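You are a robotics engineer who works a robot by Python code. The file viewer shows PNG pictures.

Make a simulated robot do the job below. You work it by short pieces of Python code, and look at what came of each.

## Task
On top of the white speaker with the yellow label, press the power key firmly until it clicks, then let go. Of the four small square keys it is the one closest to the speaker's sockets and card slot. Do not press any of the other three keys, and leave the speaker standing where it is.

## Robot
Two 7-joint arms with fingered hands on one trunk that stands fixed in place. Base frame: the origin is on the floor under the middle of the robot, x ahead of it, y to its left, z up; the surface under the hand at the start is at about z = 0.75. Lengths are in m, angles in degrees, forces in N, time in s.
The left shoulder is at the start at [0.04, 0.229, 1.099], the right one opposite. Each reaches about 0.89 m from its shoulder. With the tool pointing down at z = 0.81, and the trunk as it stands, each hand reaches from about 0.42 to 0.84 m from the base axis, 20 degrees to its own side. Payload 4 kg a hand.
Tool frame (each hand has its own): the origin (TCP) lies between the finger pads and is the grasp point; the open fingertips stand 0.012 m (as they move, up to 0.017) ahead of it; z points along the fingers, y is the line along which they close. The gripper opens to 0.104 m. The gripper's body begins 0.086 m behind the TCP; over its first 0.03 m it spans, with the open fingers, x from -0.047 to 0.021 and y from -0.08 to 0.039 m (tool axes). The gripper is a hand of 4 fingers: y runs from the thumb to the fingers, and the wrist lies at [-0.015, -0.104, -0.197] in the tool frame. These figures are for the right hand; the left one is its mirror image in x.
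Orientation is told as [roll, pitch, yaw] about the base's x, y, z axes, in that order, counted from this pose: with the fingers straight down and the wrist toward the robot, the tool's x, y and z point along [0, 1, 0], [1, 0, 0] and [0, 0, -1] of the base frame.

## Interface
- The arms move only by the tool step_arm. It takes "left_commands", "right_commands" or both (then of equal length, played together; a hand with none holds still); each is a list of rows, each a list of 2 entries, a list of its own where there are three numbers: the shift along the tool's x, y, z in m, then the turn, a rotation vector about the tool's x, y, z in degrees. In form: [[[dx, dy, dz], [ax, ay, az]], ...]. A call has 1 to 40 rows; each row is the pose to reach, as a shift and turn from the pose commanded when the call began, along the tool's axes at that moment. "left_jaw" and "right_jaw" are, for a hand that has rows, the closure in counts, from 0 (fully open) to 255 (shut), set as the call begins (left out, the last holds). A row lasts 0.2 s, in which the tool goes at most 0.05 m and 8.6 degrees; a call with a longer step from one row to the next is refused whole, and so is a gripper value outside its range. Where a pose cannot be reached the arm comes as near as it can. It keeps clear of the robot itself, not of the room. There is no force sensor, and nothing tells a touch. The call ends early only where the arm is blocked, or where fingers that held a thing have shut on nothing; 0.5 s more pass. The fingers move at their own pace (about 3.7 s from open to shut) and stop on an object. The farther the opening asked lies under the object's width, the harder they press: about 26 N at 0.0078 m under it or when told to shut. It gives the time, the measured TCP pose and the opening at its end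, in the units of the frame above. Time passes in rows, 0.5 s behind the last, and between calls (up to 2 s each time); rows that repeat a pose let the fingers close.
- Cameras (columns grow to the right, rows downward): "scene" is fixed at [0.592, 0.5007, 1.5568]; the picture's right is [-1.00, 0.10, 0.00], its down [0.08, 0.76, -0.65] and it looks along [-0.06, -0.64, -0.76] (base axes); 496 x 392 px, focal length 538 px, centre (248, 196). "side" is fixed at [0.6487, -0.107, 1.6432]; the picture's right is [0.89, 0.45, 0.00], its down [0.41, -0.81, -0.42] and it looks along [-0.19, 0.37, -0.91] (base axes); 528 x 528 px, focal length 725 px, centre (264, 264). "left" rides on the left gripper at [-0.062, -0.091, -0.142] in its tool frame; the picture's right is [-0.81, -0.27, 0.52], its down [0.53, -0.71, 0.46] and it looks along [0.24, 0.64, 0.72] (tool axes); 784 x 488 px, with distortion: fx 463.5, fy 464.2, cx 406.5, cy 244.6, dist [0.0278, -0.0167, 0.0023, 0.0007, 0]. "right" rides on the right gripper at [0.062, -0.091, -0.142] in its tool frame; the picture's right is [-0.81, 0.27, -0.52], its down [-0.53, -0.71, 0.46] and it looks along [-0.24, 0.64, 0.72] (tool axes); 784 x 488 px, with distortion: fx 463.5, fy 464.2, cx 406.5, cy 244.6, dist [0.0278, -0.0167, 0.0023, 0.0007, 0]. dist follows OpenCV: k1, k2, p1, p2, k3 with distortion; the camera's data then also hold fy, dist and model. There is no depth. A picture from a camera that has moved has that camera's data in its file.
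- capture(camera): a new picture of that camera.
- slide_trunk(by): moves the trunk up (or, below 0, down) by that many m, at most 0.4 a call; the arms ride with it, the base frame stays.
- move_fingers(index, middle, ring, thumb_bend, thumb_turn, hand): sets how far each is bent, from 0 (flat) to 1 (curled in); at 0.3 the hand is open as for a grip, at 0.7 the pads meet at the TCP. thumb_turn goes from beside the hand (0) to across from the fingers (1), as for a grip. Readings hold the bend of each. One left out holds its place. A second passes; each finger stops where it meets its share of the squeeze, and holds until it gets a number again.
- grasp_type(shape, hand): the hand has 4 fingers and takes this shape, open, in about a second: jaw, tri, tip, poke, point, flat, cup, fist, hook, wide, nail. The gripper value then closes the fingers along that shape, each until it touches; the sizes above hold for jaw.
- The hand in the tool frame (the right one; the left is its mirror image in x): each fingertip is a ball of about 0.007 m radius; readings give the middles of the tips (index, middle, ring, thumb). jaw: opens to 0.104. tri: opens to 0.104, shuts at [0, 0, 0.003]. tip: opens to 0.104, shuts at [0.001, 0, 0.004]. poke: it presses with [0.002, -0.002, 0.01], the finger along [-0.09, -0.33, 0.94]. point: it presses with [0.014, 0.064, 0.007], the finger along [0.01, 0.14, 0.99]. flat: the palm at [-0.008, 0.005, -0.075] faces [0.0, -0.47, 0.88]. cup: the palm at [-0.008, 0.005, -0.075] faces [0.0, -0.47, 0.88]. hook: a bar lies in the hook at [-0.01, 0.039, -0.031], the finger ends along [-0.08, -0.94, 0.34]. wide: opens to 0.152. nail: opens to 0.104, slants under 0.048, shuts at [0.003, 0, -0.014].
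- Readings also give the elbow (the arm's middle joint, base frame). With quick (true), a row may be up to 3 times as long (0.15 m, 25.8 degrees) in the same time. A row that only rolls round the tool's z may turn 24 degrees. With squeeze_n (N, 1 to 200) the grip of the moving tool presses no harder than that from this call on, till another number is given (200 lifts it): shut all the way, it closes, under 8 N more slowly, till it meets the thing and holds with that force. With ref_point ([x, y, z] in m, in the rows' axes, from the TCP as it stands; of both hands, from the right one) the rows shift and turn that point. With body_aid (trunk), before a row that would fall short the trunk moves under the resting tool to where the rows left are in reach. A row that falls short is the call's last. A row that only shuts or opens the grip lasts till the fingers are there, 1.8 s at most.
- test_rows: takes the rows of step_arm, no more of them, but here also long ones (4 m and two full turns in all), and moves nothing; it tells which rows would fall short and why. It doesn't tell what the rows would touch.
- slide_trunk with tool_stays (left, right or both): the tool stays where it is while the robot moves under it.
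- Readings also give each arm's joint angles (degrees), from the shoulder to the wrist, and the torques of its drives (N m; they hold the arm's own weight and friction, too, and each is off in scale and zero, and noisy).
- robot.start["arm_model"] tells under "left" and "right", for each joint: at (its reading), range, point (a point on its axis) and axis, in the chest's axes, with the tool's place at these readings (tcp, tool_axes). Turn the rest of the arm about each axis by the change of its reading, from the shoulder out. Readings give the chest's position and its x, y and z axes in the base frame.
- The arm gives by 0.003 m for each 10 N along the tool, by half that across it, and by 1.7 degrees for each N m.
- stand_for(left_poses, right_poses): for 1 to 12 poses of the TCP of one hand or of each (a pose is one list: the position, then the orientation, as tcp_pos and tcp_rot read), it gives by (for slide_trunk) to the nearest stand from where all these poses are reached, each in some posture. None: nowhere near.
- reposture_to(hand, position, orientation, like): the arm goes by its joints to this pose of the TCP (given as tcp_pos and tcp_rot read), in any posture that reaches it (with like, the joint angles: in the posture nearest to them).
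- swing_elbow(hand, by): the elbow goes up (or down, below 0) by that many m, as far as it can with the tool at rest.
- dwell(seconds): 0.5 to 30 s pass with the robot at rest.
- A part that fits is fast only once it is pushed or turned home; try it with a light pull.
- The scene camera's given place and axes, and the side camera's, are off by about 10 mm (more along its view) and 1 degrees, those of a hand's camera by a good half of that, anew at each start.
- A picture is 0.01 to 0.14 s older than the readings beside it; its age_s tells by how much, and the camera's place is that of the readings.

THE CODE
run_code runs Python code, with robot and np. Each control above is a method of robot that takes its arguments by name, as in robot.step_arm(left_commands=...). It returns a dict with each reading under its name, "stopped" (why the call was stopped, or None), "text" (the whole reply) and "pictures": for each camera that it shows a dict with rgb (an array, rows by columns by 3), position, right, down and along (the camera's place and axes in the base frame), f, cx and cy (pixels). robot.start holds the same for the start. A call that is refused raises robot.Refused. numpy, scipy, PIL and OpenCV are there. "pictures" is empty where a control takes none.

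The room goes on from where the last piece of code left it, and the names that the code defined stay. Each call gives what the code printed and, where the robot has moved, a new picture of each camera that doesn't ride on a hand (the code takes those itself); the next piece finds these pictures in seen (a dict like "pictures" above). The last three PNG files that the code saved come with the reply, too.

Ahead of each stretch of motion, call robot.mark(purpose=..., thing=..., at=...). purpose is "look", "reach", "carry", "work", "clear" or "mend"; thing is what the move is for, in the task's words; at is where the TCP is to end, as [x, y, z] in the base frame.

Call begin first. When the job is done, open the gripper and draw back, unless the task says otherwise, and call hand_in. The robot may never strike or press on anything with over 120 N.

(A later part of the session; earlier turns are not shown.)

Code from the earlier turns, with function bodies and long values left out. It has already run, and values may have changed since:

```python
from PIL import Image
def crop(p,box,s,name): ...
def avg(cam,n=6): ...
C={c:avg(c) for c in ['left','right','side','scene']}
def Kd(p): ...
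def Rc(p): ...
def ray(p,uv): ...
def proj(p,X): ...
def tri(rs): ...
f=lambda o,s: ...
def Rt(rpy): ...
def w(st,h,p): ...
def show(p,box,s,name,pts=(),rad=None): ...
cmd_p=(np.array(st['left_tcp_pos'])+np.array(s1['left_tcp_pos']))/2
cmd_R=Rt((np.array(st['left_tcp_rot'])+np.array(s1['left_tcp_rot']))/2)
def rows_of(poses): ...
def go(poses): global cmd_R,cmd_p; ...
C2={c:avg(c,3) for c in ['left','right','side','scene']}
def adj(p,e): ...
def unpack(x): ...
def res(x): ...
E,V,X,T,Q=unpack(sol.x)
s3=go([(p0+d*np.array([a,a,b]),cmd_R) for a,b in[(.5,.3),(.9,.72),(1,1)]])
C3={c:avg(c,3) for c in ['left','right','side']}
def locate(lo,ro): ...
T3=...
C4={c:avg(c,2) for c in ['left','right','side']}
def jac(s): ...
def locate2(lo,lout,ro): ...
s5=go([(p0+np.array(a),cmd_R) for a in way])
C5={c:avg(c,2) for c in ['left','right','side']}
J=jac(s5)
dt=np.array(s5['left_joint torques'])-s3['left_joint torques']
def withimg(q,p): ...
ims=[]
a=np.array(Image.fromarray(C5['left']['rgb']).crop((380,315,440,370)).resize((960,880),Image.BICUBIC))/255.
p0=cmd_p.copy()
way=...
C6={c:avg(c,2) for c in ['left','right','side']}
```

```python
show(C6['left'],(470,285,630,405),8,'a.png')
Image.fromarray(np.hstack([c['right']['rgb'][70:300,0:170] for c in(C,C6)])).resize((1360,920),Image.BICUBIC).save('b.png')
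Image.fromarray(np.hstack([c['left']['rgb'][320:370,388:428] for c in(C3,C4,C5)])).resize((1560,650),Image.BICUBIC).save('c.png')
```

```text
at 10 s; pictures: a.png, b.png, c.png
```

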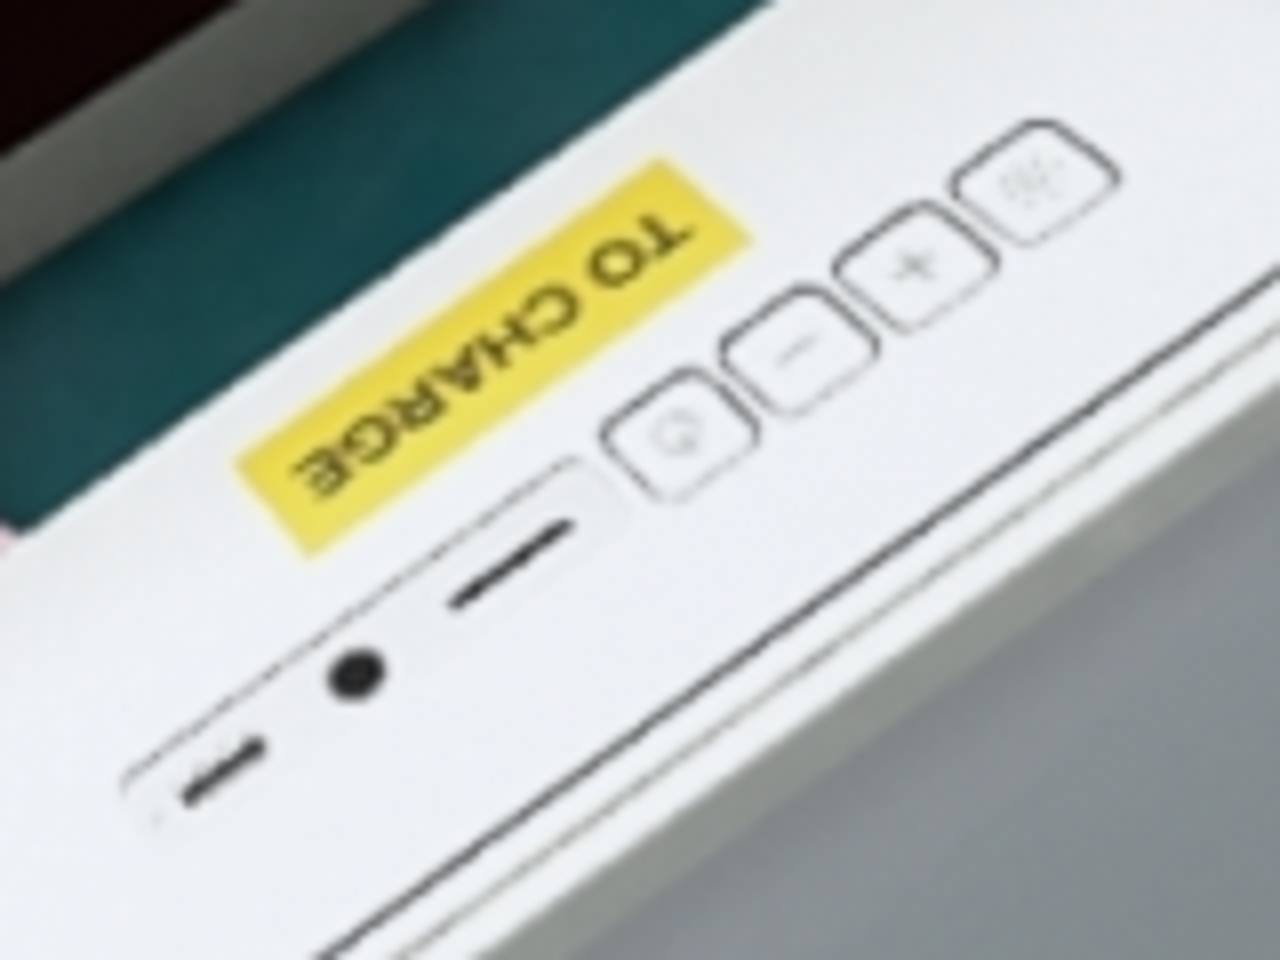

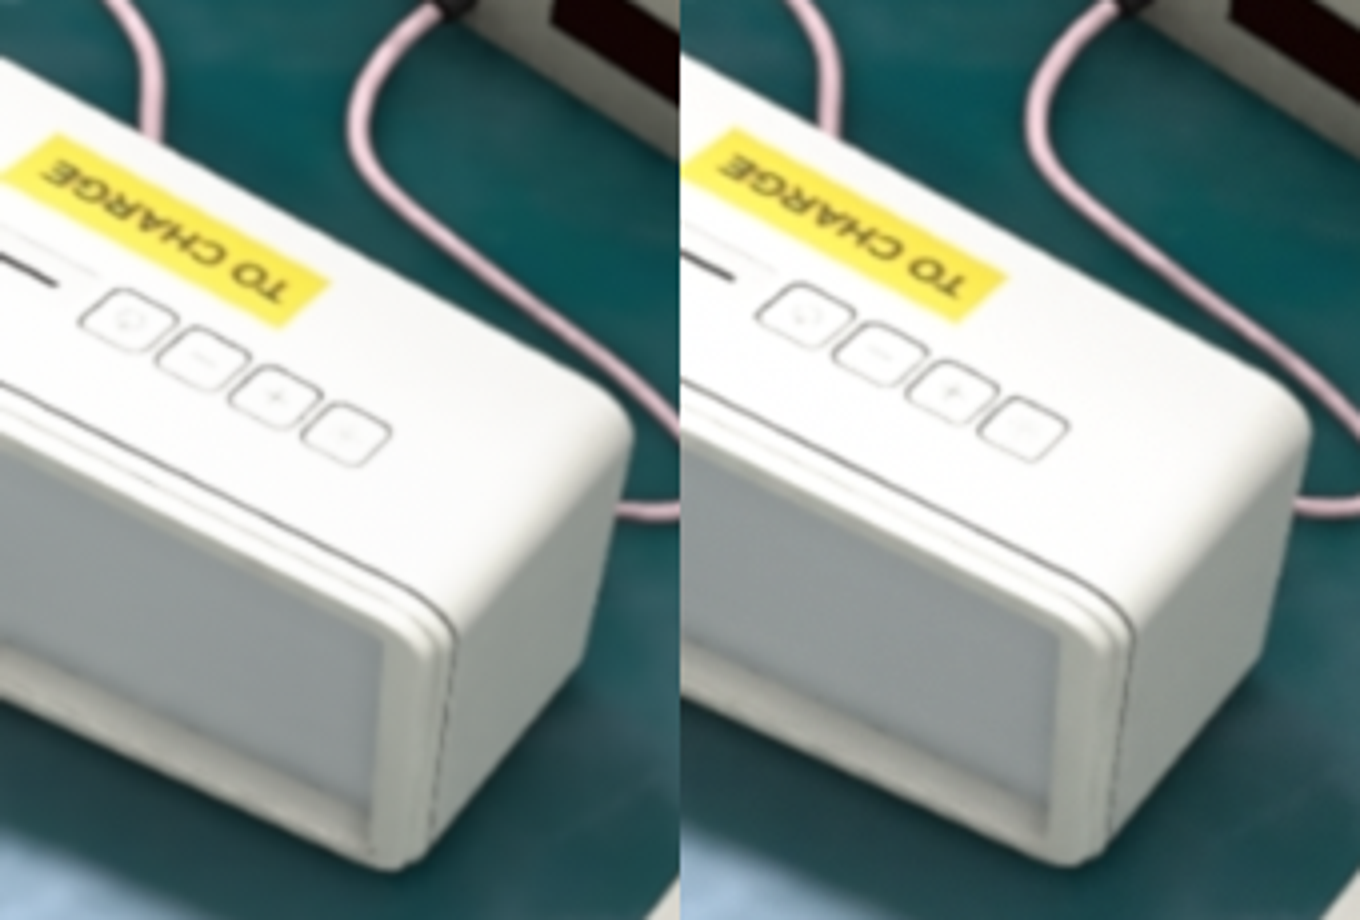

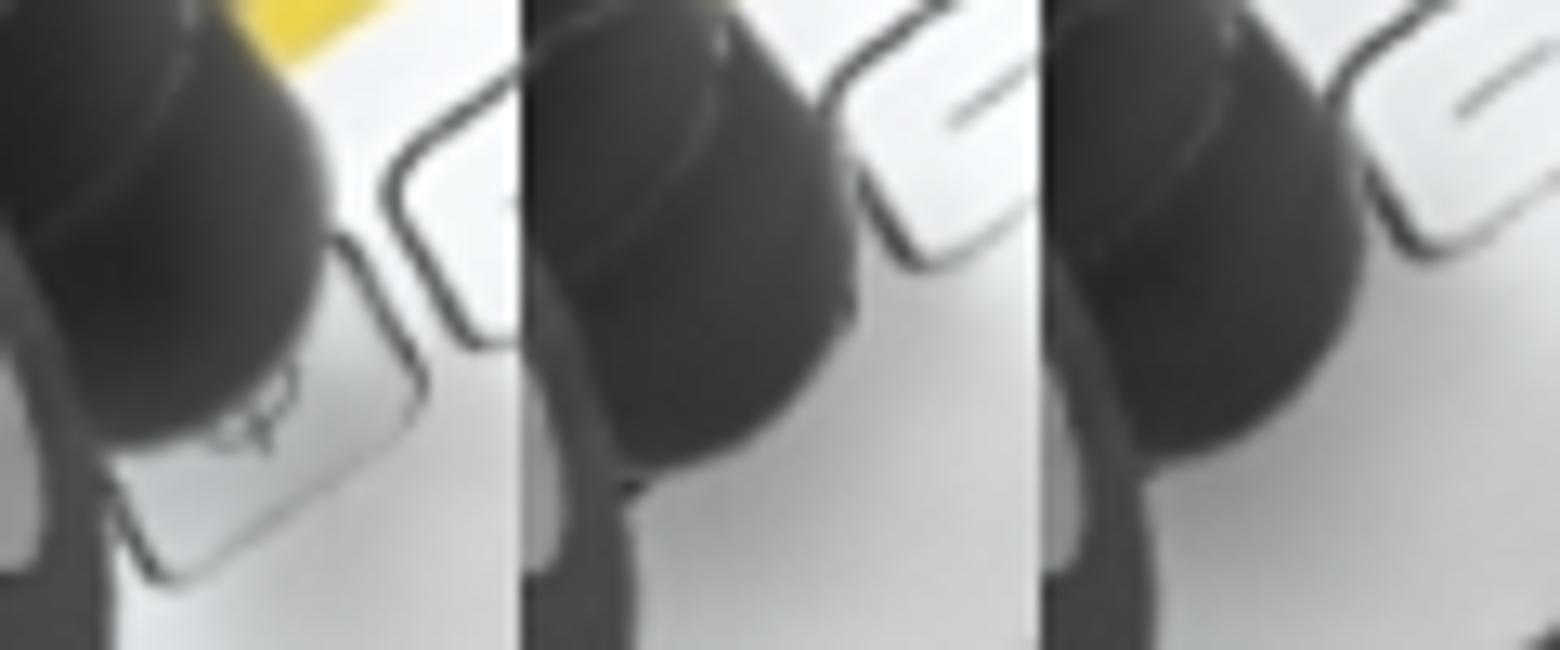

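```python
robot.mark(purpose="clear",thing="power key of the white speaker with the yellow label",at=cmd_p.round(4).tolist())
s7=robot.grasp_type(shape='jaw',hand='left'); print(s7['left_grip_width'],s7['left_bend'],s7['left_tcp_pos'])
```

```text
0.0942 [0.31, 0.33, 0.36, 0.35, 0.98] [0.5932, 0.1643, 0.9902]
at 11 s; pictures: scene, side
```

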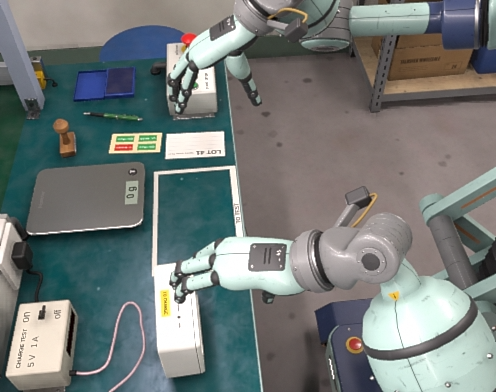

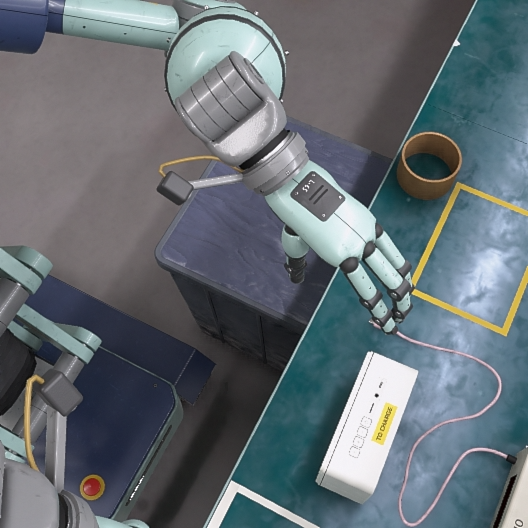

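Request:
hand_in()

```text
Handed in.
```

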